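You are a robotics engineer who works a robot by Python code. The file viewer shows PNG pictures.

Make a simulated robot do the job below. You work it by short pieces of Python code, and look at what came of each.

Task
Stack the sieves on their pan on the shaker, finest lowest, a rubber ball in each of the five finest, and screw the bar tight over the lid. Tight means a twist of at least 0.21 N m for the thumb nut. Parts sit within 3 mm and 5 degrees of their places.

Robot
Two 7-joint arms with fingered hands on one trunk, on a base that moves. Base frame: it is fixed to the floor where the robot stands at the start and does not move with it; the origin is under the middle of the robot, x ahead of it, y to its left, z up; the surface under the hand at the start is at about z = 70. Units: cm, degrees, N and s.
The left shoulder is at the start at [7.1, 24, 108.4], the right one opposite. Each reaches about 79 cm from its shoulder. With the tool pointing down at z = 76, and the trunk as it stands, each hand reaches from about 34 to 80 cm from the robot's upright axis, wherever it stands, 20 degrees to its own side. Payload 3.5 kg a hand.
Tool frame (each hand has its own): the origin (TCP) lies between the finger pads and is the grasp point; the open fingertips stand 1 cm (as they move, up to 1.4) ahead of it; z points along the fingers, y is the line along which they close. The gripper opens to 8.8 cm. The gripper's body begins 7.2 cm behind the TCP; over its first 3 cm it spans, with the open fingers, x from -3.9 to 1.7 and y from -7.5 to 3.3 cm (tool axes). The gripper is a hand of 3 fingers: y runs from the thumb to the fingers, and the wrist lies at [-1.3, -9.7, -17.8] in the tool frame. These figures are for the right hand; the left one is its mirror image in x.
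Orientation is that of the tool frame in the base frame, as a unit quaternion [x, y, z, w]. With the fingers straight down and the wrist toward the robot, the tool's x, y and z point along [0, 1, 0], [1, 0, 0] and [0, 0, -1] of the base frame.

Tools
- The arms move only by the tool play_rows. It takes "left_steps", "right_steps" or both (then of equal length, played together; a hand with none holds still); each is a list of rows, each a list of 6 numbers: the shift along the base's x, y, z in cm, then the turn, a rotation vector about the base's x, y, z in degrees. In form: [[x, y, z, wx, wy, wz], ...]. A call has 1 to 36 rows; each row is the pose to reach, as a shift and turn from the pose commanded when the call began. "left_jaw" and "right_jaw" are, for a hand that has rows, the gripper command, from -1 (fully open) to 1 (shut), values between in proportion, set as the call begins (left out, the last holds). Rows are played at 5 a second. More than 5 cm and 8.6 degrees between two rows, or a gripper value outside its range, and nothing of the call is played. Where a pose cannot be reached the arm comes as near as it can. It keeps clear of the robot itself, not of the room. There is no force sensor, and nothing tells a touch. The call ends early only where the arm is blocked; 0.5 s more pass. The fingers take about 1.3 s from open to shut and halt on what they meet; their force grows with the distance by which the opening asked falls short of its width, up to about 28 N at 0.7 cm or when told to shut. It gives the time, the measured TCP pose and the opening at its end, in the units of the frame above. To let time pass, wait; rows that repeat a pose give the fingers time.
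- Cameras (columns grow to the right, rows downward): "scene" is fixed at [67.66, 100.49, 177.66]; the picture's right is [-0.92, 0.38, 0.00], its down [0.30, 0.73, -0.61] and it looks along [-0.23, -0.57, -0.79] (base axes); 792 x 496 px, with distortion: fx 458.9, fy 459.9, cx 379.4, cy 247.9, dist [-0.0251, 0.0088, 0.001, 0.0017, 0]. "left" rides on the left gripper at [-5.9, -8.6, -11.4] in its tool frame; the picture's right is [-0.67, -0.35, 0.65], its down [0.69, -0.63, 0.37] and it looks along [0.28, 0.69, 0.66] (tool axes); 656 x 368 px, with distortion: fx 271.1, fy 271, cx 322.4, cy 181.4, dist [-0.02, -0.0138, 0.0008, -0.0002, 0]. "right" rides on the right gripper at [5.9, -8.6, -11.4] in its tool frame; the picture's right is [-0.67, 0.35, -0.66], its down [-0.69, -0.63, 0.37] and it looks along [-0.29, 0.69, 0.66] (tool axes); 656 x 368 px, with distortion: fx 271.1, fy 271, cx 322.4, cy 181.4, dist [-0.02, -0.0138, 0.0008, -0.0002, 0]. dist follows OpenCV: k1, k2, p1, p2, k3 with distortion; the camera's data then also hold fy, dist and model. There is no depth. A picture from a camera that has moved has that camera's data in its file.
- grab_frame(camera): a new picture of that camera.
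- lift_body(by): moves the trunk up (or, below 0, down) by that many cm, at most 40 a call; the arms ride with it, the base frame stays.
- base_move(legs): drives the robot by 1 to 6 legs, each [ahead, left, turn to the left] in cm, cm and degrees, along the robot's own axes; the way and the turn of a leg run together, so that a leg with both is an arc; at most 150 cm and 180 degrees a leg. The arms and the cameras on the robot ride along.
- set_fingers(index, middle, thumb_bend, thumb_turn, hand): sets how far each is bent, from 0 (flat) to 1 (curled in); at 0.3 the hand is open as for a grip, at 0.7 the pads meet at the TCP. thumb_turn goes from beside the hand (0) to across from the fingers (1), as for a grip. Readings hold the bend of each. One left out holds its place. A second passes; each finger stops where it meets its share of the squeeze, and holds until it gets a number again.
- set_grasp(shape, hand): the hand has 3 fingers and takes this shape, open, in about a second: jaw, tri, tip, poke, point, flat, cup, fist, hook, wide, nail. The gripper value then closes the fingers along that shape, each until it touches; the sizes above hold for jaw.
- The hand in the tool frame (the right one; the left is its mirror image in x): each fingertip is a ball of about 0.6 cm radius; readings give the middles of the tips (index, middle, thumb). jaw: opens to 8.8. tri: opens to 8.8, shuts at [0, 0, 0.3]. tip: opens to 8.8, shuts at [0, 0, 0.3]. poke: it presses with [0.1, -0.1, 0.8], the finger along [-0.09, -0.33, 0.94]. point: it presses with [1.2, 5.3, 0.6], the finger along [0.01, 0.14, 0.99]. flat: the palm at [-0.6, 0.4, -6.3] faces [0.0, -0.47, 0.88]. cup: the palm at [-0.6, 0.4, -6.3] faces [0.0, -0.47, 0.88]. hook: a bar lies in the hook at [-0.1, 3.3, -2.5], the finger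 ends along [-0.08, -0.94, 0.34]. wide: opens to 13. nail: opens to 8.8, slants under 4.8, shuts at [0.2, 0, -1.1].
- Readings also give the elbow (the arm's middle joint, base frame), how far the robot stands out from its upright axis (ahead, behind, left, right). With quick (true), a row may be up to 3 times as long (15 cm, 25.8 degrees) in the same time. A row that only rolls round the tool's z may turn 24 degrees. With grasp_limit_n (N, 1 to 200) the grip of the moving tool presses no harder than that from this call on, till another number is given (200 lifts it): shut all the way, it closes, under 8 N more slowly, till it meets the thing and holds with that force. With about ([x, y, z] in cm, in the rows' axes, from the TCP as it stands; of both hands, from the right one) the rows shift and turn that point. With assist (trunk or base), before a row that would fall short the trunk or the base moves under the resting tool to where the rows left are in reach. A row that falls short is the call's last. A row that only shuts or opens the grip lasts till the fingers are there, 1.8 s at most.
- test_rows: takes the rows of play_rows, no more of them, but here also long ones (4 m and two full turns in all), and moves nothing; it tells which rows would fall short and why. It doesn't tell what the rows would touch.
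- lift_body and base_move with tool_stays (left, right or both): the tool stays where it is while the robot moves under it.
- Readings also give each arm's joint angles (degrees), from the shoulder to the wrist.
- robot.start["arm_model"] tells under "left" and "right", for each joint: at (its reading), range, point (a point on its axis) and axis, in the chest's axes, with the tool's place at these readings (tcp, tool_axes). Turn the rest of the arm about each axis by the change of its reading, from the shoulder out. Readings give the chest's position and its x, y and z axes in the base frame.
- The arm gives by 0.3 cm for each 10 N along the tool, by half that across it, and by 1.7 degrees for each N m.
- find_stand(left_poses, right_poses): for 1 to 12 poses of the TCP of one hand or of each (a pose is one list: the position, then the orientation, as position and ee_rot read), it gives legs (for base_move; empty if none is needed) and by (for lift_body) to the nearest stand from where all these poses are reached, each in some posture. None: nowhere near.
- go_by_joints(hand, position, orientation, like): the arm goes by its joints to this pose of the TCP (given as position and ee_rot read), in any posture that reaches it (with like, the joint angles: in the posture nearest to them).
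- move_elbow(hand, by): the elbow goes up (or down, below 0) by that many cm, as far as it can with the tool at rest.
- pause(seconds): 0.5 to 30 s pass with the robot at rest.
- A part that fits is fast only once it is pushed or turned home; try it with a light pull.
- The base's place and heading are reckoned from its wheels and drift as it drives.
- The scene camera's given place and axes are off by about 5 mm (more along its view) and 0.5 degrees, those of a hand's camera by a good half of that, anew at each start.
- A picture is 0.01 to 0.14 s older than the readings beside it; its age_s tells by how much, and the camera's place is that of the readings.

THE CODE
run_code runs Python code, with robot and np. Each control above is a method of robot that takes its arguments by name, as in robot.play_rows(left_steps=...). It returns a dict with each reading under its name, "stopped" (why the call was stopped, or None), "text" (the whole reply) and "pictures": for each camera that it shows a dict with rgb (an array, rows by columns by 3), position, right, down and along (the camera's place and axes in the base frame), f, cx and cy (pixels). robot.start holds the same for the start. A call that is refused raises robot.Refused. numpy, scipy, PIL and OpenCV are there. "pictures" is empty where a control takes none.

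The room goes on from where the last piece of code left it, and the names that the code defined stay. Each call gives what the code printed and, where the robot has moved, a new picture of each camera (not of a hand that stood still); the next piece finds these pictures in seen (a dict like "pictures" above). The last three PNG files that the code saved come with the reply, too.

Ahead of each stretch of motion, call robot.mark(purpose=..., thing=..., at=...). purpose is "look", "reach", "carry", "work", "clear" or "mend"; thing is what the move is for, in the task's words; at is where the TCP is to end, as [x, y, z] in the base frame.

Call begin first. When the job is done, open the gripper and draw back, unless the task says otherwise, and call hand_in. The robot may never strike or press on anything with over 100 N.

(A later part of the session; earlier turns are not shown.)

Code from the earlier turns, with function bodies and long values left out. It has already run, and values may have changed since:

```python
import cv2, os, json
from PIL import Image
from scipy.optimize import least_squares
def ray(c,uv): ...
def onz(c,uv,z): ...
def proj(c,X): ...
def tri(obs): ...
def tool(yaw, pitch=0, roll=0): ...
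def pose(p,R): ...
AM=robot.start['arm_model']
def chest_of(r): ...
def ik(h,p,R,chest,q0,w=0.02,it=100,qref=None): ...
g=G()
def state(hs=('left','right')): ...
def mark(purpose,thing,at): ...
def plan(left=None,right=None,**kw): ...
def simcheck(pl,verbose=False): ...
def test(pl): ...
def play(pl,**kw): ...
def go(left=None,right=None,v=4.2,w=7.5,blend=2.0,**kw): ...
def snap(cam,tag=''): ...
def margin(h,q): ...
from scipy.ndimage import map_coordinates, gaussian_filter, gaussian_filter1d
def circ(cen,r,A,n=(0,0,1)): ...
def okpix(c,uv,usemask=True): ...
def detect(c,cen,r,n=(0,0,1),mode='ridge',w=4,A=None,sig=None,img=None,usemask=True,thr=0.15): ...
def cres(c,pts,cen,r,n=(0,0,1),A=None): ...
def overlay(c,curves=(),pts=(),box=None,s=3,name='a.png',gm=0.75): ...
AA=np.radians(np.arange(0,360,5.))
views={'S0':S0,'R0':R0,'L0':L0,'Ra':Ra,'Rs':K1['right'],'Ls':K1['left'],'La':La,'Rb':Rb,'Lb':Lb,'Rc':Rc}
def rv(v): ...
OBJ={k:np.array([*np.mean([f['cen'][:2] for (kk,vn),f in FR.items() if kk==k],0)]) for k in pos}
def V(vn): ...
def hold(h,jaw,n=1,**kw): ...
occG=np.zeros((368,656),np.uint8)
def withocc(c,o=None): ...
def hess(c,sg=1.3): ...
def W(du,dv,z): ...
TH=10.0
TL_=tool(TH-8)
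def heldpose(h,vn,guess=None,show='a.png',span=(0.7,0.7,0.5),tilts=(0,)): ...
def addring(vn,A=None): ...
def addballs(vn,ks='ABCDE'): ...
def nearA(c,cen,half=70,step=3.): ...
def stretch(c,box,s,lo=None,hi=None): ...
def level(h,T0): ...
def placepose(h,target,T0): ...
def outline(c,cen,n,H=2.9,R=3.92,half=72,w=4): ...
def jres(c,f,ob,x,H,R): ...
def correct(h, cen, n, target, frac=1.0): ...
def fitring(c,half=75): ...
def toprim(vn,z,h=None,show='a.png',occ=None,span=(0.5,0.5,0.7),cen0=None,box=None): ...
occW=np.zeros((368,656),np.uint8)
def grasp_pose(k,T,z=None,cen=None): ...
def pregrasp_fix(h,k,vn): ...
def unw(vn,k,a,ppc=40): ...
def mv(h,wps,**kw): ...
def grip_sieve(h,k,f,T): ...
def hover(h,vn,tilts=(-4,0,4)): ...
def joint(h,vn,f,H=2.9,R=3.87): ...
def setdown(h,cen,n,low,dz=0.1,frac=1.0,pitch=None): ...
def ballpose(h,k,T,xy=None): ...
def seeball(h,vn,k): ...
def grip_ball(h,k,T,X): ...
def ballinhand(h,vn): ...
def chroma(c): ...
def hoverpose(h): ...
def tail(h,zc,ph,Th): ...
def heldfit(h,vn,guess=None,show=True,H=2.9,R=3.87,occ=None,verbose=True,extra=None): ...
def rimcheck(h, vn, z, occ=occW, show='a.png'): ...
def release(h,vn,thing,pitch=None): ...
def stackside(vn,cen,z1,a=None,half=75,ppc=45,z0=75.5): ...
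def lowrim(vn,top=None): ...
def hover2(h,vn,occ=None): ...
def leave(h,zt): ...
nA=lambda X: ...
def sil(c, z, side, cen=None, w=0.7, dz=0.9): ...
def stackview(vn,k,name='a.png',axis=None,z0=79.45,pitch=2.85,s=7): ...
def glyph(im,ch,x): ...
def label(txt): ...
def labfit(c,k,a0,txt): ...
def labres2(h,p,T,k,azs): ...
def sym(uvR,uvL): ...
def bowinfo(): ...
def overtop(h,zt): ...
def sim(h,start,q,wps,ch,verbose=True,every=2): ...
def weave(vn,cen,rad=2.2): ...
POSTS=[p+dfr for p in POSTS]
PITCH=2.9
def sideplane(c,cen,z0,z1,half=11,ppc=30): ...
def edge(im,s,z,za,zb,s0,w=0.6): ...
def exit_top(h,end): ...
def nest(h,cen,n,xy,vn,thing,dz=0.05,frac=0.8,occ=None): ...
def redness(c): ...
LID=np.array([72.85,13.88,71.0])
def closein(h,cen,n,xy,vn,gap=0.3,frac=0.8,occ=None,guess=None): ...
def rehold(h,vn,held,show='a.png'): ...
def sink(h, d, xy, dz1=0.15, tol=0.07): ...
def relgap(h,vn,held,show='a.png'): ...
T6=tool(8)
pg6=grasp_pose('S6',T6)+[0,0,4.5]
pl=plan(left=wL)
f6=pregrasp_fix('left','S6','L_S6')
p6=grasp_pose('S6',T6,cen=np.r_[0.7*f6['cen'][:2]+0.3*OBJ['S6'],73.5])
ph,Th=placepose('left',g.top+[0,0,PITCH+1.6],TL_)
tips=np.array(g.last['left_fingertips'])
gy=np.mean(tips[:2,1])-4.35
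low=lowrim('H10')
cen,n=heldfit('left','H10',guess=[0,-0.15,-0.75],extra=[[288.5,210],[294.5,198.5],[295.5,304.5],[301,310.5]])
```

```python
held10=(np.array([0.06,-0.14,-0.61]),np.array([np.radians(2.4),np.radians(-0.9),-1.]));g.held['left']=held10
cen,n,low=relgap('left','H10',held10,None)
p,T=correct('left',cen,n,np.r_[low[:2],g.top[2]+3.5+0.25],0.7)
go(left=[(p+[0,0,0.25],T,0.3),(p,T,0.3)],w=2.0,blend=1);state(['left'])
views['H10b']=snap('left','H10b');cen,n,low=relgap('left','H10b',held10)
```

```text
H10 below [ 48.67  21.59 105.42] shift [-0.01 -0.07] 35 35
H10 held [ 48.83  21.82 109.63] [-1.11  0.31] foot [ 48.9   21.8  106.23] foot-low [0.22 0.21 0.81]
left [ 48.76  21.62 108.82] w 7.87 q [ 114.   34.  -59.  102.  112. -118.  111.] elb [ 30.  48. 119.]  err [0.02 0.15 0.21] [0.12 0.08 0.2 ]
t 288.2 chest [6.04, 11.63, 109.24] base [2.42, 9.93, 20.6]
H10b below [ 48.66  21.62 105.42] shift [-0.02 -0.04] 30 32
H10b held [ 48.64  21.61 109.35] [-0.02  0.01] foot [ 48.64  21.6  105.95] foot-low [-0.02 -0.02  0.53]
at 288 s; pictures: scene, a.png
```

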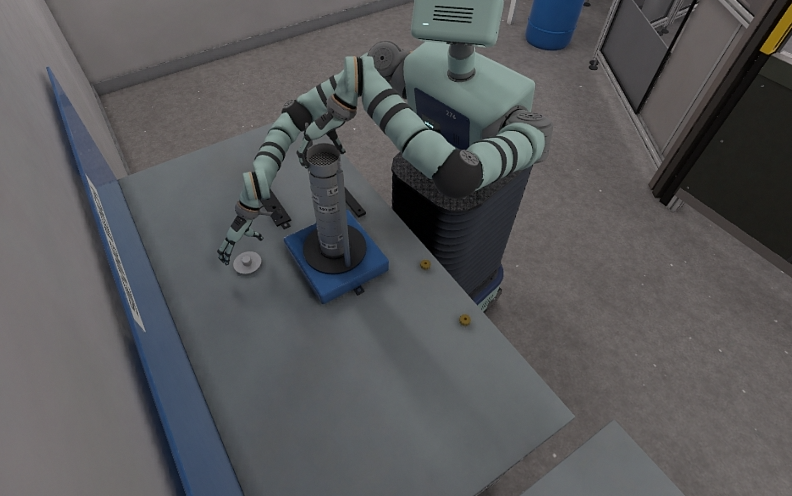

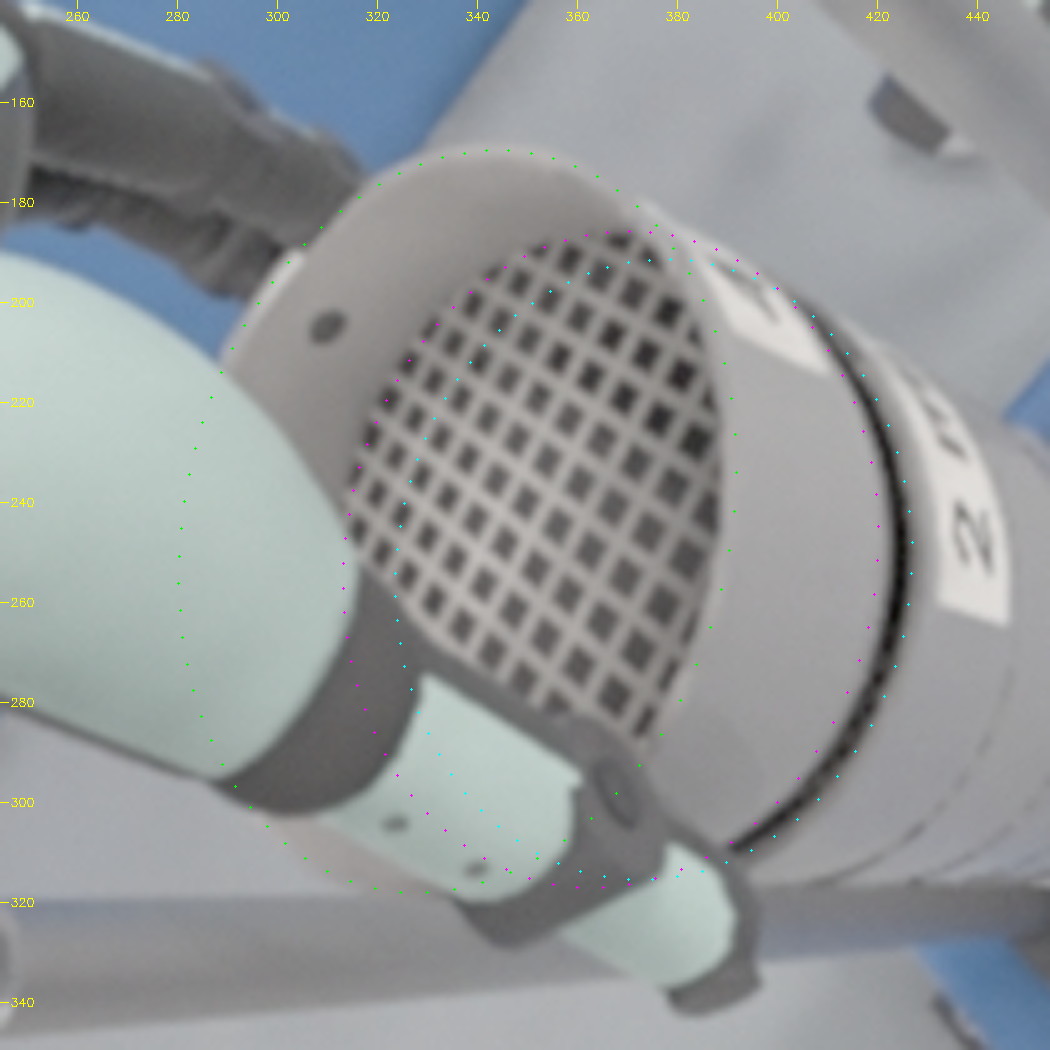

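```python
p0,T0=g.cmd['left'];go(left=[(p0+[0.04,0.04,-0.2],T0,0.25),(p0+[0.04,0.04,-0.92],T0,0.35)],blend=1);state(['left'])
views['D10']=snap('left','D10');o=rimcheck('left','D10',g.top[2]+PITCH,occ=occG)
```

```text
left [ 48.84  21.6  107.82] w 7.87 q [ 113.   34.  -60.  103.  111. -117.  111.] elb [ 30.  48. 119.]  err [0.06 0.09 0.13] [0.12 0.08 0.2 ]
t 289.2 chest [6.05, 11.63, 109.24] base [2.42, 9.93, 20.6]
D10 level [ 48.64  21.59 108.53] 0.20 [30, 23] | free [ 48.76  21.64 108.37] [-1.24  0.36] 0.19 step [-0.04 -0.07  3.11]
at 289 s; pictures: scene, left, a.png
```

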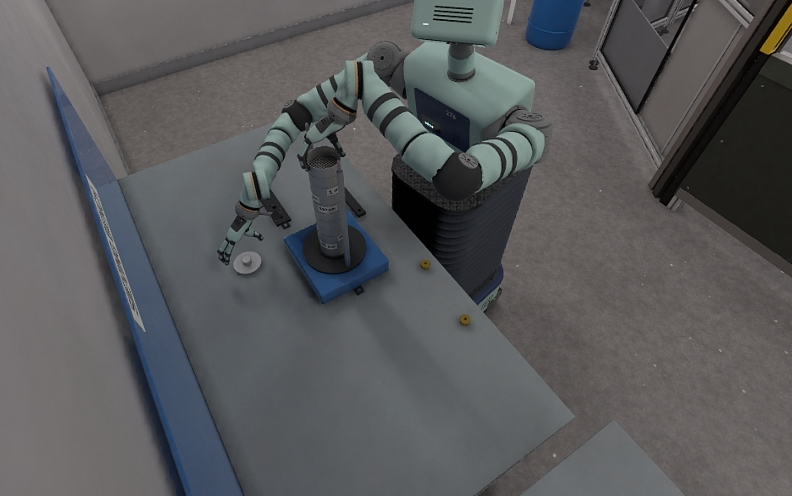

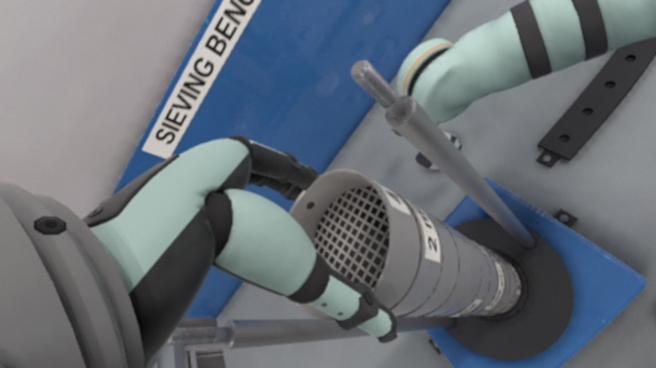

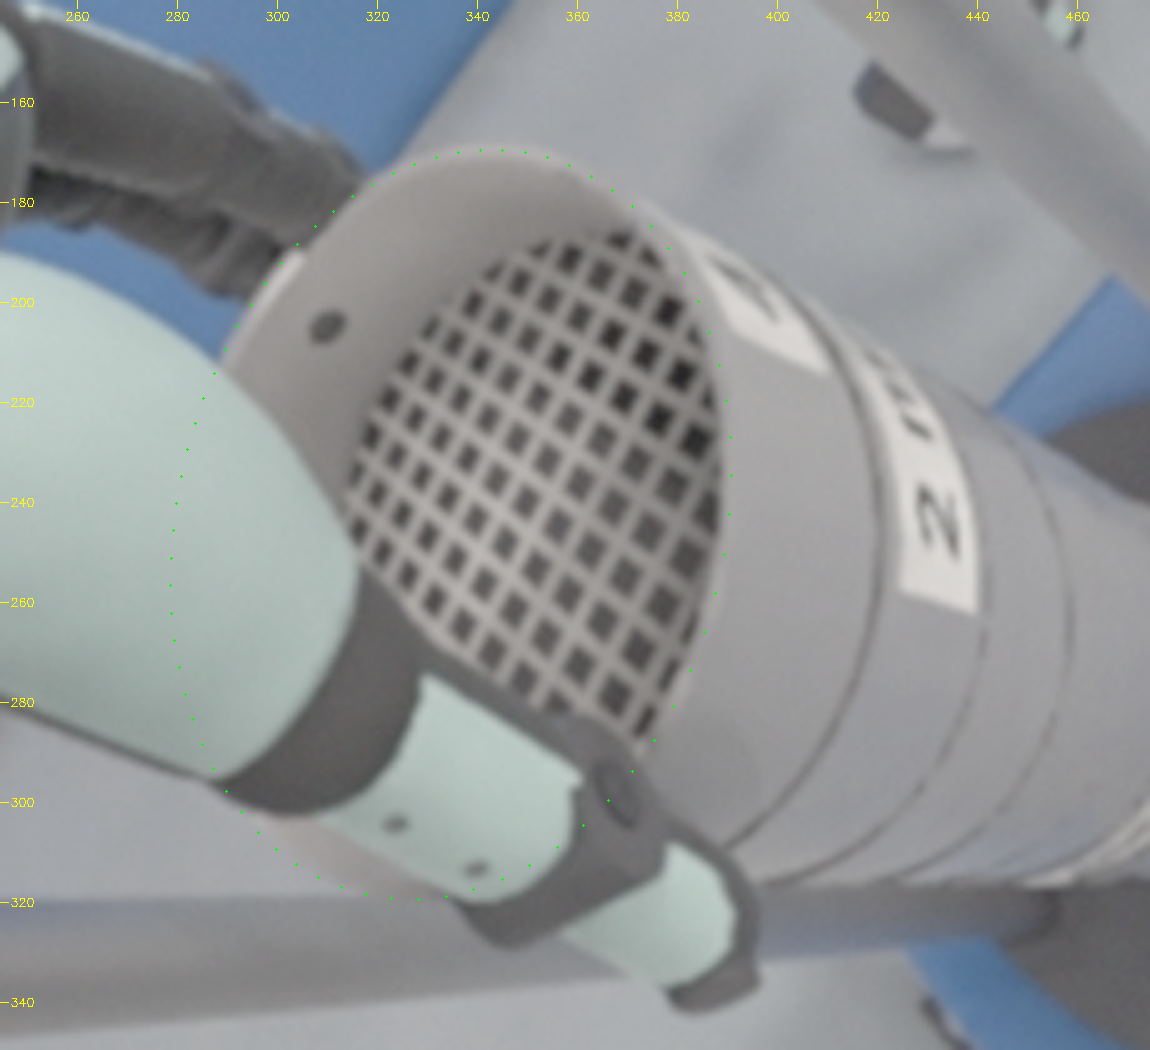

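```python
ok,o=release('left','E10','4 mm sieve');print(fitring(withocc(V('E10'))));stackview('E10',11,'b.png',axis=np.array([48.62,21.73]),z0=79.35,pitch=2.9,s=7);
```

```text
left w 10.63 [[-0.49, 5.85, -0.34], [0.79, 5.81, -0.11], [-0.01, -5.77, -0.22]] [0.25, 0.25, 0.0, 1.0] t 290.7
E10 level [ 48.63  21.58 108.39] 0.11 [32, 28] | free [ 48.73  21.63 108.24] [-0.93  0.13] 0.09 step [-0.05 -0.08  2.97]
ok True
(array([48.59, 21.79, 76.39]), array([4.47, 4.1 ]), 15, 34, np.float64(0.12335030508542735))
at 291 s; pictures: scene, left, a.png, b.png
```

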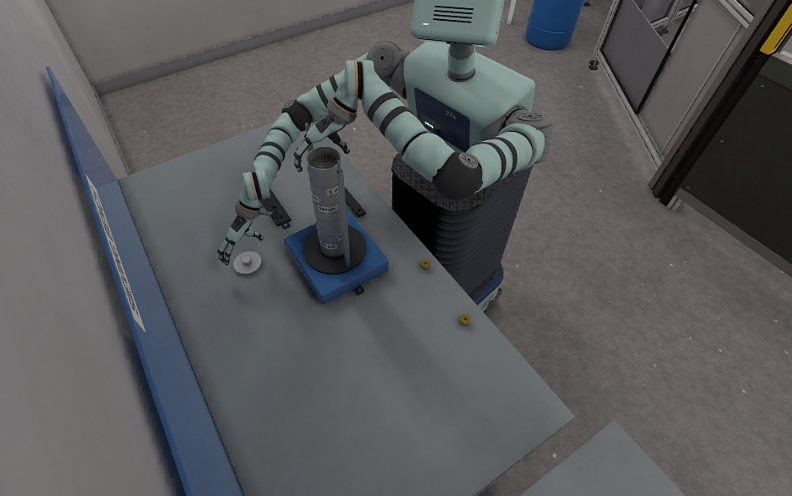

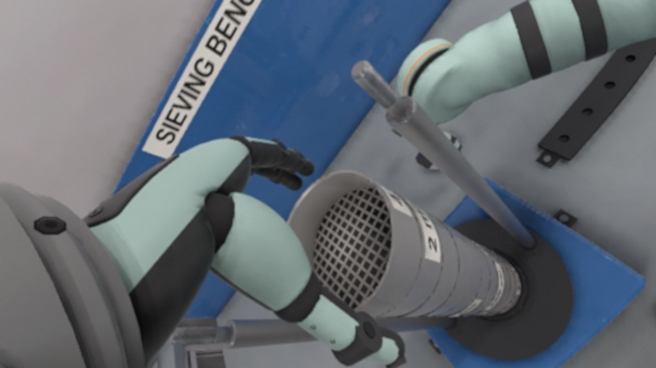

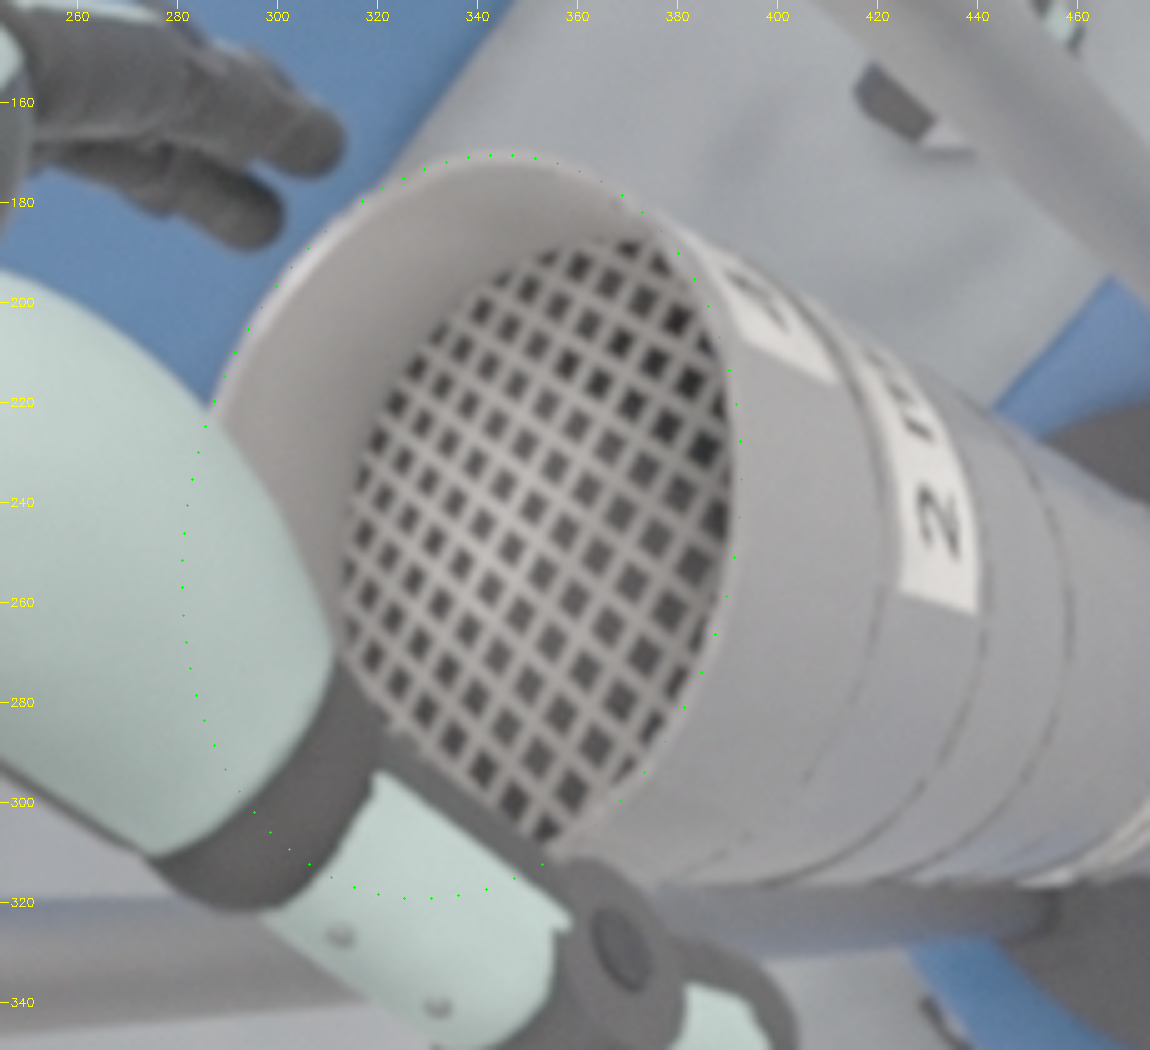

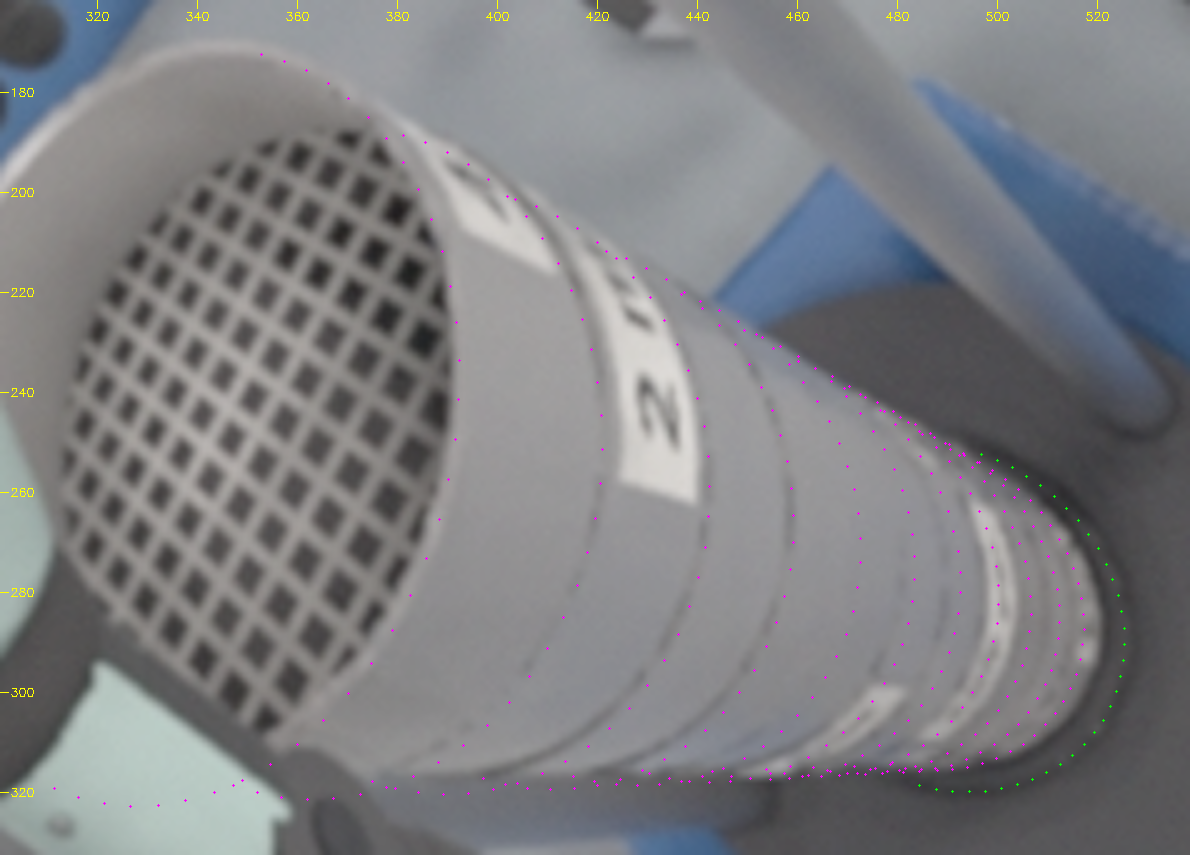

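```python
def tile(vn,X,half,size=420,lo=1,hi=99.5):
    c=V(vn);X=np.array(X,float);u=proj(c,X[None])[0];d=(X-c['position'])@c['along'];hw=max(int(half*c['f']/d),6)
    x0,y0=int(u[0])-hw,int(u[1])-hw
    big=cv2.copyMakeBorder(c['rgb'],400,400,400,400,cv2.BORDER_CONSTANT);im=big[y0+400:y0+400+2*hw,x0+400:x0+400+2*hw].astype(float)
    if im.size==0 or (im>0).sum()<10:return np.zeros((size,size,3),np.uint8)
    a,b=np.percentile(im[im>0],[lo,hi]);im=np.clip((im-a)/(b-a)*240+8,0,255).astype(np.uint8)
    im=np.ascontiguousarray(cv2.resize(im,(size,size),interpolation=cv2.INTER_CUBIC));cv2.putText(im,'%s %d,%d +%d'%(vn,x0,y0,2*hw),(5,20),0,0.6,(255,255,0),2);return im
def seers(X,maxd=60):
    out=[]
    for vn in views:
        c=V(vn);d=np.array(X)-c['position']
        if d@c['along']<0.55*np.linalg.norm(d):continue
        u=proj(c,np.array([X],float));H,W_=c['rgb'].shape[:2]
        if 8<u[0,0]<W_-8 and 8<u[0,1]<H-8 and (c['cam']=='scene' or okpix(c,u)[0]):out.append((round(float(d@c['along']/c['f']*10),2),vn))
    return sorted(out)
for nm,X in (('N1',[25.7,34.1,70.8]),('N2',[24.3,54.4,70.8]),('hole1',[35.75,7.12,70.7]),('hole2',[38.52,-7.99,70.7]),('studR',[49.8,14.6,112]),('studL',[47.2,29.4,112])):print(nm,seers(X)[:14])
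print(list(views)[:20])
```

```text
N1 [(0.78, 'L_S5'), (0.91, 'R_C'), (0.99, 'R_A'), (1.42, 'Ls'), (1.5, 'L0'), (1.62, 'R_B'), (2.88, 'S0'), (2.88, 'S5'), (2.88, 'S6'), (2.88, 'S6h')]
N2 [(0.66, 'Lb'), (1.38, 'R_C'), (1.69, 'Ls'), (2.17, 'R_B'), (2.64, 'S0'), (2.64, 'S5'), (2.64, 'S6'), (2.64, 'S6h')]
hole1 [(0.92, 'B5b'), (0.95, 'B4b'), (1.59, 'R0'), (3.16, 'S0'), (3.16, 'S5'), (3.16, 'S6'), (3.16, 'S6h')]
hole2 [(1.82, 'R0'), (3.34, 'S0'), (3.34, 'S5'), (3.34, 'S6'), (3.34, 'S6h')]
studR [(0.31, 'D9'), (0.31, 'E9'), (0.33, 'H9b'), (0.33, 'H9c'), (0.36, 'H9'), (0.39, 'D10'), (0.39, 'E10'), (0.41, 'H10'), (0.41, 'H10b'), (0.87, 'R0'), (2.29, 'S0'), (2.29, 'S5'), (2.29, 'S6'), (2.29, 'S6h')]
studL [(0.99, 'L0'), (2.12, 'S0'), (2.12, 'S5'), (2.12, 'S6'), (2.12, 'S6h')]
['S0', 'R0', 'L0', 'Ra', 'Rs', 'Ls', 'La', 'Rb', 'Lb', 'Rc', 'Rp', 'Rg', 'Rh', 'Rh2', 'Ri', 'Rj', 'Rk', 'Rl', 'R_S1', 'H1']
at 291 s; pictures: none, as the robot has not moved
```

```python
N1=[25.7,34.1,70.8];N2=[24.3,54.4,70.8]
Image.fromarray(np.vstack([np.hstack([tile('L_S5',N1,2.8),tile('R_C',N1,2.8),tile('R_A',N1,2.8)]),np.hstack([tile('Lb',N2,2.8),tile('R_C',N2,2.8),tile('S6',N2,3.5)])])).save('a.png')
B=[37.1,-0.4,70.6]
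Image.fromarray(np.vstack([np.hstack([tile('R0',B,12),tile('S6',B,12),tile('R_B',[36,4,70.6],10)]),np.hstack([tile('B5b',[35.75,7.12,70.7],4.5),tile('B4b',[35.75,7.12,70.7],4.5),tile('R_A',[35.75,7.12,70.7],6)])])).save('b.png')
S=[49.8,14.6,111.5]
Image.fromarray(np.vstack([np.hstack([tile('D9',S,2.2,600),tile('H9',S,2.2,600)]),np.hstack([tile('H8',[47.2,29.4,109.8],2.2,600),tile('E10',S,2.2,600)])])).save('c.png')
```

```text
at 291 s; pictures: a.png, b.png, c.png
```

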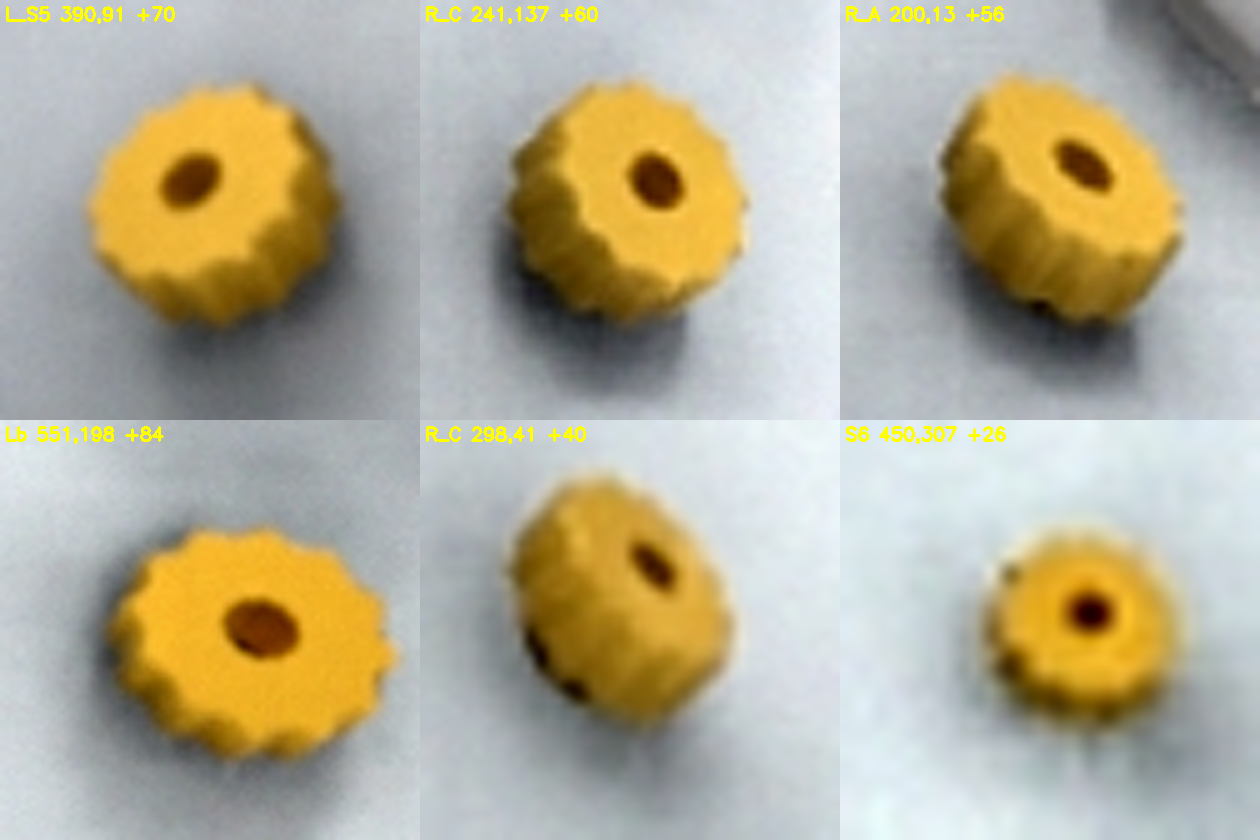

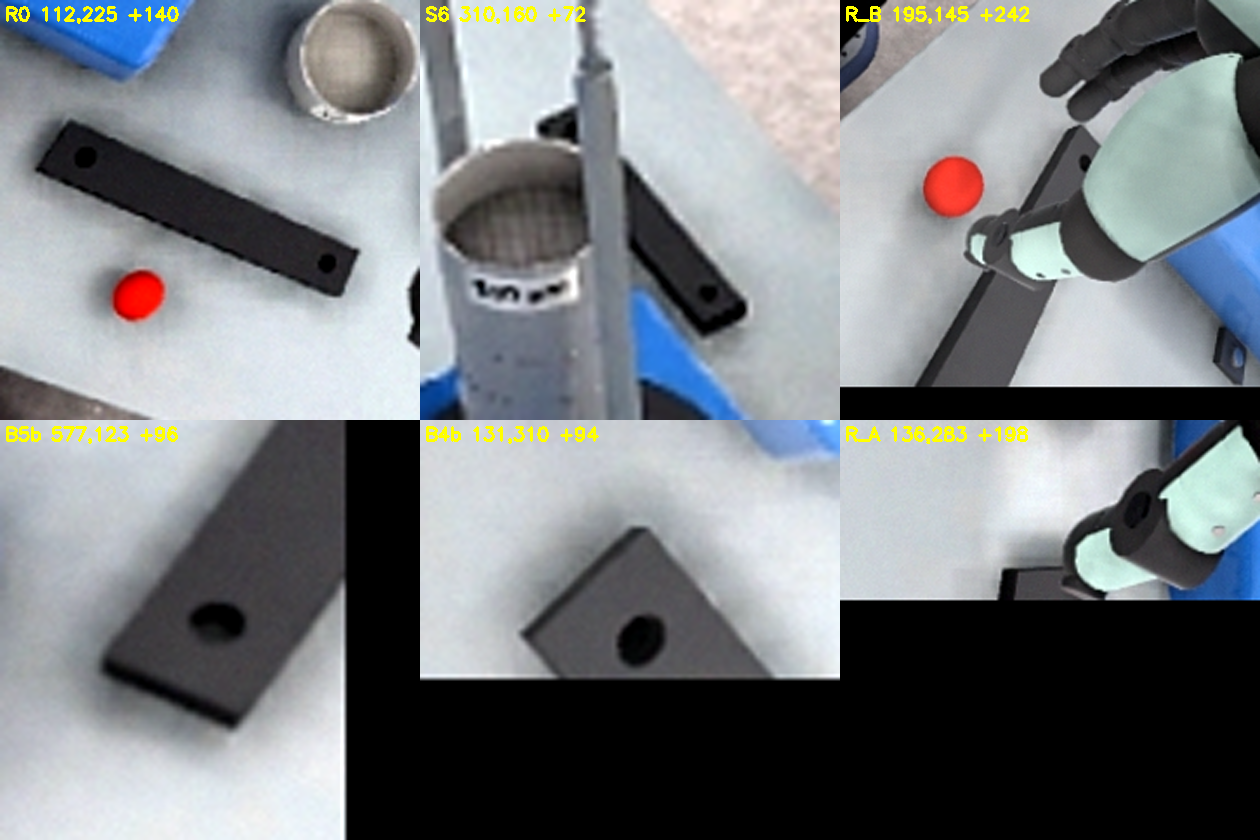

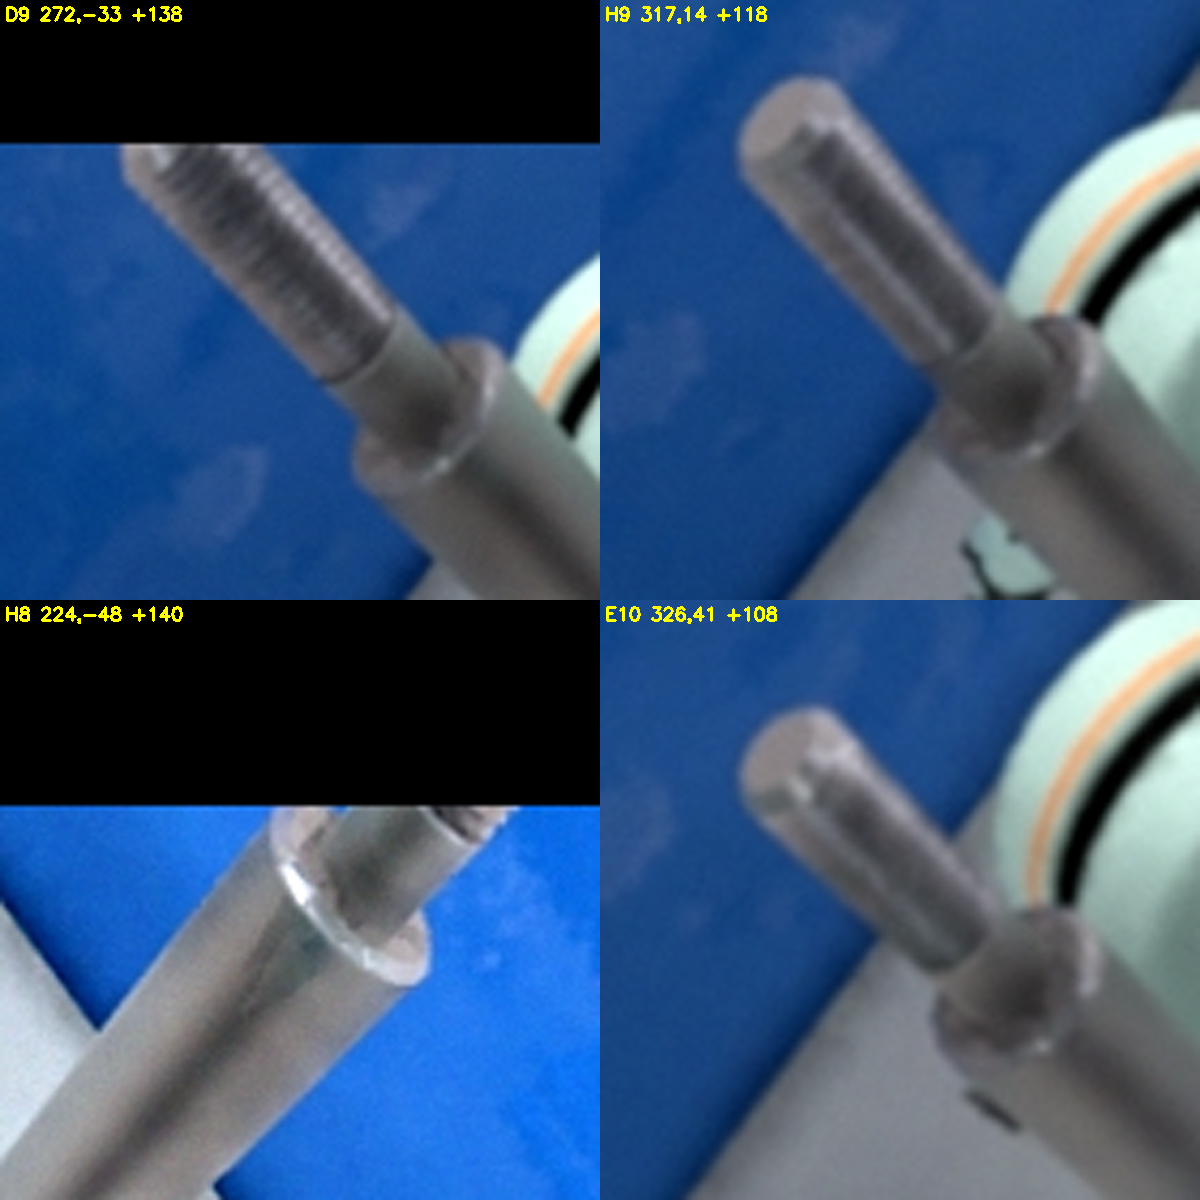

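```python
def cyl_edges(c,xy,r,z0,z1,w=4,nz=14):
    # silhouette points of an upright cylinder
    d=np.array(xy)-c['position'][:2];L=np.linalg.norm(d);a0=np.arctan2(-d[1],-d[0]);out=[];f=c['rgb'].astype(np.float32)
    for sg in (1,-1):
        a=a0+sg*np.arccos(r/L);e=np.array([np.cos(a),np.sin(a),0])
        for z in np.linspace(z0,z1,nz):
            X=np.r_[xy,z]+r*e
            if (X-c['position'])@c['along']<0.5*np.linalg.norm(X-c['position']):continue
            u=proj(c,X[None])[0];t=proj(c,(X+[0,0,0.01])[None])[0]-u;t/=np.linalg.norm(t);nn=np.array([t[1],-t[0]]);nn*=np.sign(nn@(proj(c,(X+0.01*e)[None])[0]-u))
            if not(6<u[0]<650 and 6<u[1]<362):continue
            s=np.arange(-w-3,w+3.01,0.25);pr=np.stack([np.mean([map_coordinates(f[...,k],[(u+np.outer(s,nn)+dt*t)[:,1],(u+np.outer(s,nn)+dt*t)[:,0]],order=1,mode='nearest') for dt in (-1,0,1)],0) for k in range(3)],1)
            gr=np.linalg.norm(gaussian_filter1d(pr,3,axis=0,order=1),axis=1)[12:-12];j=np.argmax(gr)
            if 0<j<len(gr)-1 and gr[j]>0.5:out.append(u+s[12+j]*nn)
    return np.array(out).reshape(-1,2)
def cylres(c,pts,xy,r):
    d=ray(c,pts)[:,:2];d/=np.linalg.norm(d,axis=1)[:,None];f=np.array(xy)-c['position'][:2];return np.abs(d[:,0]*f[1]-d[:,1]*f[0])-r
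def fitpost(vns,xy,r,z0,z1,fix_r=False):
    xy=np.array(xy,float);cs=[V(v) for v in vns]
    for w in (5,2.5):
        D=[cyl_edges(c,xy,r,z0,z1,w) for c in cs]
        s=least_squares(lambda x:np.r_[np.concatenate([cylres(c,p,xy+x[:2],r+x[2]*(not fix_r)) for c,p in zip(cs,D) if len(p)]),x*0.02],np.zeros(3),loss='cauchy',f_scale=0.03);xy=xy+s.x[:2];r+=s.x[2]*(not fix_r)
    return xy,round(r,3),round(np.median(np.abs(s.fun)),3),sum(map(len,D))
vL=['H7','D7b','H9','H9b','D9','H10','E10'];vR=['H6','D6','H8','D8c','E8']
PR=fitpost(vL+vR,POSTS[0],0.72,95,109);PL=fitpost(vL+vR,POSTS[1],0.72,95,109);print(PR,PL,np.linalg.norm(PR[0]-PL[0]),(PR[0]+PL[0])/2,np.degrees(np.arctan2(*(PL[0]-PR[0])[::-1]))-90)
print('stud',fitpost(['H9','H9b','D9','H10','E10'],PR[0],0.4,111.2,112.6))
def pix(vn,x0,y0,n,size,px,py):return np.array([x0+(px+0.5)*n/size-0.5,y0+(py+0.5)*n/size-0.5])
def zat(c,uv,xy):
    d=ray(c,np.atleast_2d(uv))[0];t=(np.array(xy)-c['position'][:2])@d[:2]/(d[:2]@d[:2]);return c['position']+t*d
print('tip',zat(V('H9'),pix('H9',317,14,118,600,186,122),PR[0]),zat(V('E10'),pix('E10',326,41,108,600,185,150),PR[0]))
print('shoulder',zat(V('D9'),pix('D9',272,-33,138,600,430,412),PR[0]),zat(V('H9'),pix('H9',317,14,118,600,418,385),PR[0]),zat(V('H8'),pix('H8',224,-48,140,600,350,288),PL[0]))
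print('thread end',zat(V('D9'),pix('D9',272,-33,138,600,362,345),PR[0]))
X1,e=tri([(V('L_S5'),pix('',390,91,70,420,190,181)),(V('R_C'),pix('',241,137,60,420,236,181)),(V('R_A'),pix('',200,13,56,420,244,165))]);print('N1 top',X1,e)
X2,e=tri([(V('Lb'),pix('',551,198,84,420,261,208)),(V('R_C'),pix('',298,41,40,420,235,146)),(V('S6'),pix('',450,307,26,420,248,192))]);print('N2 top',X2,e)
Xh,e=tri([(V('B5b'),pix('',577,123,96,420,217,201)),(V('B4b'),pix('',131,310,94,420,221,221)),(V('R0'),pix('',112,225,140,420,85,157))]);print('hole1',Xh,e)
print('hole2',onz(V('R0'),pix('',112,225,140,420,327,263),Xh[2]))
```

```text
(array([49.8 , 14.45]), np.float64(0.732), np.float64(0.02), 254) (array([47.26, 29.22]), np.float64(0.735), np.float64(0.016), 280) 14.992841539669786 [48.53 21.84] 9.75699913035406
stud (array([49.92, 14.46]), np.float64(0.393), np.float64(0.022), 131)
tip [ 49.8   14.41 113.21] [ 49.8   14.43 113.16]
shoulder [ 49.8   14.44 110.03] [ 49.79  14.36 110.19] [ 47.25  29.25 110.17]
thread end [ 49.8   14.48 110.91]
N1 top [25.61 34.11 71.65] [array([ 0.9, -0. ]), array([1.1, 0.3]), array([-0.4, -0.1])]
N2 top [23.91 54.33 71.61] [array([0.7, 0.3]), array([0.5, 1. ]), array([ 0.4, -0.1])]
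hole1 [35.69  7.12 71.43] [array([0.9, 0.7]), array([ 0.5, -0.2]), array([ 0.2, -0.3])]
hole2 [38.24 -7.59 71.43]
at 291 s; pictures: none, as the robot has not moved
```

```python
POSTS=[PR[0].copy(),PL[0].copy()];STUD={'R':np.r_[PR[0],113.18],'L':np.r_[PL[0],113.18]}
BARC=np.array([36.97+0.05,-0.24+0.15,71.35])
NUT={'N1':np.r_[X1[:2]+[-0.1,0.1],71.63],'N2':np.r_[X2[:2]+[-0.2,0.1],71.63]}
def fs(**kw):
    try:
        r=robot.find_stand(**kw);return r['text'] if isinstance(r,dict) else r
    except Exception as e:return str(e)
for z in (140,150,160,170,180):print(z,fs(right_poses=[pose([45,0,z],tool(10))]))
print('bar',fs(right_poses=[pose(BARC,tool(10)),pose([48.5,21.8,117],tool(10))]))
print(AM['right']['range'],AM['left']['range'])
```

```text
140 legs: []
by: 10.0
150 legs: []
by: 20.0
160 legs: []
by: 20.0
170 legs: None
by: None
180 legs: None
by: None
bar legs: [[-7.5, 7.5, 0.0]]
by: 0.0
[[-66.0, 170.0], [-23.0, 147.0], [-147.0, 147.0], [2.0, 144.0], [-164.0, 164.0], [-164.0, 164.0], [-172.0, 172.0]] [[-66.0, 170.0], [-23.0, 147.0], [-147.0, 147.0], [2.0, 144.0], [-164.0, 164.0], [-164.0, 164.0], [-172.0, 172.0]]
at 291 s; pictures: scene
```

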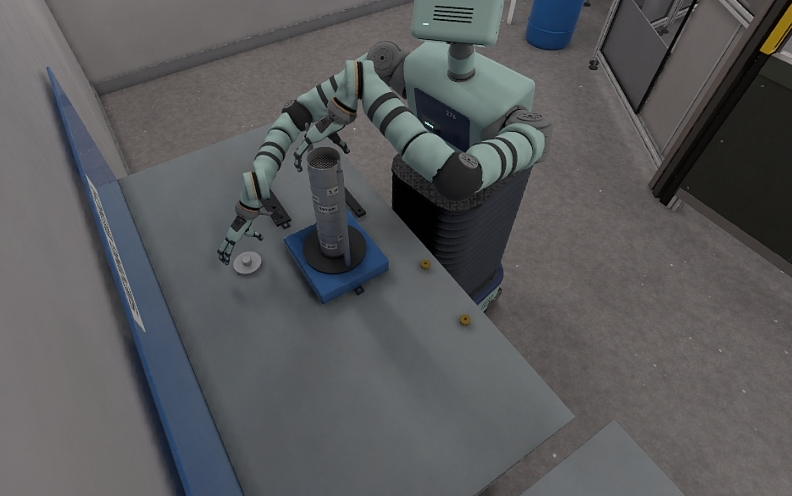

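```python
cp0,cR0=chest_of(g.last);hd=np.radians(20.6);fw=np.array([np.cos(hd),np.sin(hd),0]);lf=np.array([-np.sin(hd),np.cos(hd),0])
def chestx(dz,dx,dbow):return cp0+dx*fw+[0,0,dz],rv(lf*dbow)@cR0
CH={'0':chestx(0,0,0),'+10a':chestx(11,-4.5,-9.5),'+10b':chestx(10,0,0),'+15':chestx(16,-5.5,-12),'+20':chestx(21,-5.5,-12)}
def yawrange(h,p,ch,q0,y0=10,m=6):
    q,e,pts=ik(h,p,tool(y0),ch,q0);out=[];qs=[]
    for sg in (1,-1):
        qq=q.copy();y=y0
        while abs(y-y0)<300:
            q2,e,pts=ik(h,p,tool(y+sg*5),ch,qq)
            if e>0.1 or margin(h,q2)<m or q2[3]<20:break
            qq=q2;y+=sg*5
        out.append(y);qs.append(qq.round())
    return out,qs
qR0=[113,60,-58,112,125,-125,120];qL0=[113,38,-55,100,118,-120,108]
for nm,ch in CH.items():
    for h,q0 in (('right',qR0),('left',qL0)):
        for s_ in 'RL':
            o,qs=yawrange(h,STUD[s_]-[0,0,0.3],ch,q0);print(nm,h,s_,o,o[0]-o[1],qs[0],qs[1])
    q,e,pts=ik('right',BARC-[0,0,0.3],tool(TH),ch,[40,60,-40,120,60,-80,70]);print('  bar',q.round(),round(e,1),margin('right',q).round())
    for k in NUT:
        q,e,pts=ik('left',NUT[k]-[0,0,0.5],tool(0),ch,[30,60,-40,120,60,-80,70]);print('  ',k,q.round(),round(e,1),margin('left',q).round())
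```

```text
0 right R [115, -20] 135 [  87.   53.  -23.   97.  157. -127.   22.] [ 137.   59.  -86.  112.  146. -134.  166.]
0 right L [140, -20] 160 [ 101.   24.  -28.   67.  157. -140.    9.] [ 141.   31.  -89.   84.  146. -131.  164.]
0 left R [60, -115] 175 [ 146.   11.  -90.   63.  151. -133.  163.] [ 113.    5.  -28.   43.  157. -144.   -5.]
0 left L [60, -90] 150 [ 139.   39.  -88.   93.  144. -130.  163.] [  97.   32.  -27.   77.  155. -134.   13.]
  bar [   2.   54.  -47.  143.   22. -105.  110.] 2.7 1.0
   N1 [ 13.  51. -52. 143.  25. -88.  79.] 0.0 1.0
   N2 [ -5.  84. -25. 127.  38. -35.  53.] 0.0 17.0
+10a right R [135, -15] 150 [  73.   48.  -39.   86.  155. -121.  -15.] [ 105.   53.  -81.  115.  121. -126.  161.]
+10a right L [155, -20] 175 [  89.   18.  -42.   51.  156. -135.  -26.] [ 114.   24.  -86.   84.  127. -126.  164.]
+10a left R [60, -120] 180 [ 119.    4.  -84.   64.  130. -128.  164.] [ 100.   -3.  -37.   26.  148. -135.  -36.]
+10a left L [60, -110] 170 [ 111.   32.  -84.   92.  124. -127.  164.] [  85.   24.  -41.   60.  157. -134.  -22.]
  bar [  1.  47. -55. 118.   9. -81. 105.] 0.0 26.0
   N1 [  7.  43. -57. 115.  13. -63.  69.] 0.0 29.0
   N2 [  5.  64. -45. 101.  36. -28.  39.] 0.0 43.0
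+10b right R [135, -10] 145 [  78.   53.  -32.   98.  157. -120.   -6.] [ 118.   60.  -79.  125.  127. -128.  164.]
+10b right L [155, -10] 165 [  93.   24.  -38.   70.  156. -133.  -14.] [ 125.   32.  -84.   98.  127. -126.  165.]
+10b left R [50, -125] 175 [ 131.   13.  -84.   80.  131. -125.  164.] [ 103.    5.  -39.   50.  154. -136.  -22.]
+10b left L [50, -110] 160 [ 122.   40.  -82.  106.  125. -127.  164.] [  90.   31.  -37.   77.  158. -132.  -12.]
  bar [  1.  48. -52. 126.   4. -84. 106.] 0.0 18.0
   N1 [  7.  45. -55. 123.   9. -67.  72.] 0.0 21.0
   N2 [  1.  68. -36. 110.  28. -29.  45.] 0.0 34.0
+15 right R [145, -15] 160 [  71.   45.  -47.   80.  156. -120.  -31.] [  95.   50.  -81.  114.  112. -125.  161.]
+15 right L [160, -20] 180 [  85.   14.  -48.   44.  154. -132.  -39.] [ 105.   21.  -86.   83.  119. -124.  165.]
+15 left R [60, -115] 175 [ 108.    1.  -82.   63.  121. -128.  165.] [  92.   -2.  -42.   30.  141. -123.  -41.]
+15 left L [60, -115] 175 [ 100.   28.  -82.   92.  116. -128.  166.] [  80.   21.  -46.   54.  154. -132.  -35.]
  bar [ -0.  41. -57. 105.   2. -71. 104.] 0.0 39.0
   N1 [  5.  38. -59. 102.   7. -52.  67.] 0.0 42.0
   N2 [  8.  57. -52.  88.  33. -20.  35.] 0.0 56.0
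+20 right R [155, -15] 170 [  71.   43.  -55.   76.  156. -119.  -45.] [  87.   48.  -80.  115.  104. -125.  163.]
+20 right L [170, -15] 185 [  85.    9.  -54.   35.  156. -135.  -54.] [  96.   20.  -83.   86.  108. -123.  162.]
+20 left R [55, -115] 170 [  99.    0.  -80.   66.  109. -127.  162.] [  87.   -2.  -48.   31.  139. -116.  -48.]
+20 left L [55, -125] 180 [  89.   27.  -77.   94.  105. -129.  162.] [  80.   18.  -52.   47.  156. -133.  -48.]
  bar [ -0.  36. -57.  92.  -5. -61. 104.] 0.0 52.0
   N1 [  5.  32. -59.  89.  -0. -42.  66.] 0.0 55.0
   N2 [ 11.  51. -57.  74.  29. -12.  33.] 0.0 70.0
at 291 s; pictures: none, as the robot has not moved
```

```python
def fitlid(c,cen,n=(0,0,1),free_n=False,ws=(6,3,2),hk=1.4,usemask=True,verbose=True,knob=False):
    cen=np.array(cen,float);n=np.array(n,float);im=redness(c)
    for w in ws:
        p,A=detect(c,cen,3.96,n,mode='down',w=w,img=im,sig=0.8,thr=0.5,usemask=usemask,A=np.radians(np.arange(0,360,3.)))
        def res(x):
            nn=n+np.r_[np.radians(x[3:5]),0]*free_n;nn/=np.linalg.norm(nn);return np.r_[cres(c,p,cen+x[:3],3.96,nn,A),x[3:5]*0.02]
        s=least_squares(res,np.zeros(5),loss='cauchy',f_scale=0.35);cen=cen+s.x[:3];n=n+np.r_[np.radians(s.x[3:5]),0]*free_n;n/=np.linalg.norm(n)
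    if verbose:print('lid',cen,np.degrees(n[:2]),len(p),'%.2f'%np.median(np.abs(s.fun)))
    return cen,n,p
c=withocc(V('R_lid'),occW);lc,ln,pp=fitlid(c,LID);fitlid(c,lc,free_n=True)
overlay(c,[circ(lc,3.96,AA),circ(lc+[0,0,1.45],1.25,AA),circ(lc,1.25,AA)],[],(190,180,330,325),7,'a.png',gm=0.55)
ch=chest_of(g.last);p0=g.cmd['left'][0]
wL=[(np.r_[p0[:2],112.5],TL_,2.8),(W(0,2.5,115.6),TL_),(W(0.5,10,116),TL_),(W(-1,19,110),TL_),(np.array([34.,55,82]),tool(10))]
pl=plan(left=wL);simcheck(pl,True);print(test(pl))
```

```text
lid [72.81 13.91 71.2 ] [0. 0.] 112 0.10
lid [72.82 13.92 71.18] [-0.15  0.21] 113 0.09
[ 48.8  21.5 108.4] [ 112.   34.  -59.  102.  111. -117.  110.] [ 30.  48. 119.] [  4.4 106.9] 0.0
[ 48.8  21.6 110.4] [ 114.   35.  -58.  101.  113. -117.  109.] [ 29.  48. 120.] [  5.3 107.1] 0.0
[ 48.5  22.6 113.3] [ 116.   37.  -56.   99.  117. -118.  108.] [ 29.  48. 121.] [  5.8 107.5] 0.0
[ 48.   25.5 115.3] [ 116.   42.  -54.  100.  120. -119.  105.] [ 27.  50. 122.] [  4.2 107.6] 0.0
[ 47.5  29.7 115.7] [ 113.   48.  -51.  102.  121. -120.  101.] [ 25.  53. 121.] [  3.5 107.3] 0.0
[ 46.7  33.4 114.7] [ 108.   53.  -48.  106.  121. -119.   97.] [ 23.  56. 120.] [  4.2 106.9] 0.0
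[ 45.6  36.8 112.5] [ 102.   59.  -45.  111.  119. -117.   94.] [ 21.  59. 117.] [  6.2 106.3] 0.0
[ 44.4  39.8 110. ] [  94.   64.  -42.  116.  117. -114.   90.] [ 19.  61. 115.] [  8.3 105.7] 0.0
[ 43.1  42.1 106.8] [  86.   68.  -39.  120.  113. -110.   87.] [ 16.  63. 113.] [ 10.3 105. ] 0.0
[ 41.8  43.9 103.2] [  78.   71.  -36.  125.  108. -106.   85.] [ 14.  64. 111.] [ 12.3 101.9] 0.0
[40.5 45.8 99.7] [  68.   74.  -33.  128.  102. -101.   82.] [ 11.  65. 109.] [14.1 98.4] 0.0
[39.2 47.6 96.2] [ 58.  77. -30. 131.  95. -94.  79.] [  8.  65. 107.] [16.1 94.9] 0.0
[37.8 49.5 92.4] [ 48.  80. -28. 132.  88. -87.  75.] [  5.  66. 106.] [18.1 91.1] 0.0
[36.5 51.4 88.9] [ 38.  81. -25. 132.  80. -80.  71.] [  2.  66. 105.] [20.1 87.6] 0.0
[35.2 53.2 85.4] [ 29.  82. -24. 131.  73. -73.  67.] [ -0.  65. 104.] [22.1 84.1] 0.0
[34.3 54.6 82.8] [ 23.  82. -23. 129.  68. -67.  65.] [ -2.  65. 104.] [23.6 81.5] 0.0
[34. 55. 82.] [ 22.  81. -23. 128.  66. -66.  64.] [ -2.  65. 103.] [24.  80.7] 0.0
left rows 17 post clr 3.5@4 zmin 80.7 err 0.0 margin 12 q [ 22.  81. -23. 128.  66. -66.  64.] elb [ -2.  65. 103.]
True
at 291 s; pictures: scene, a.png
```

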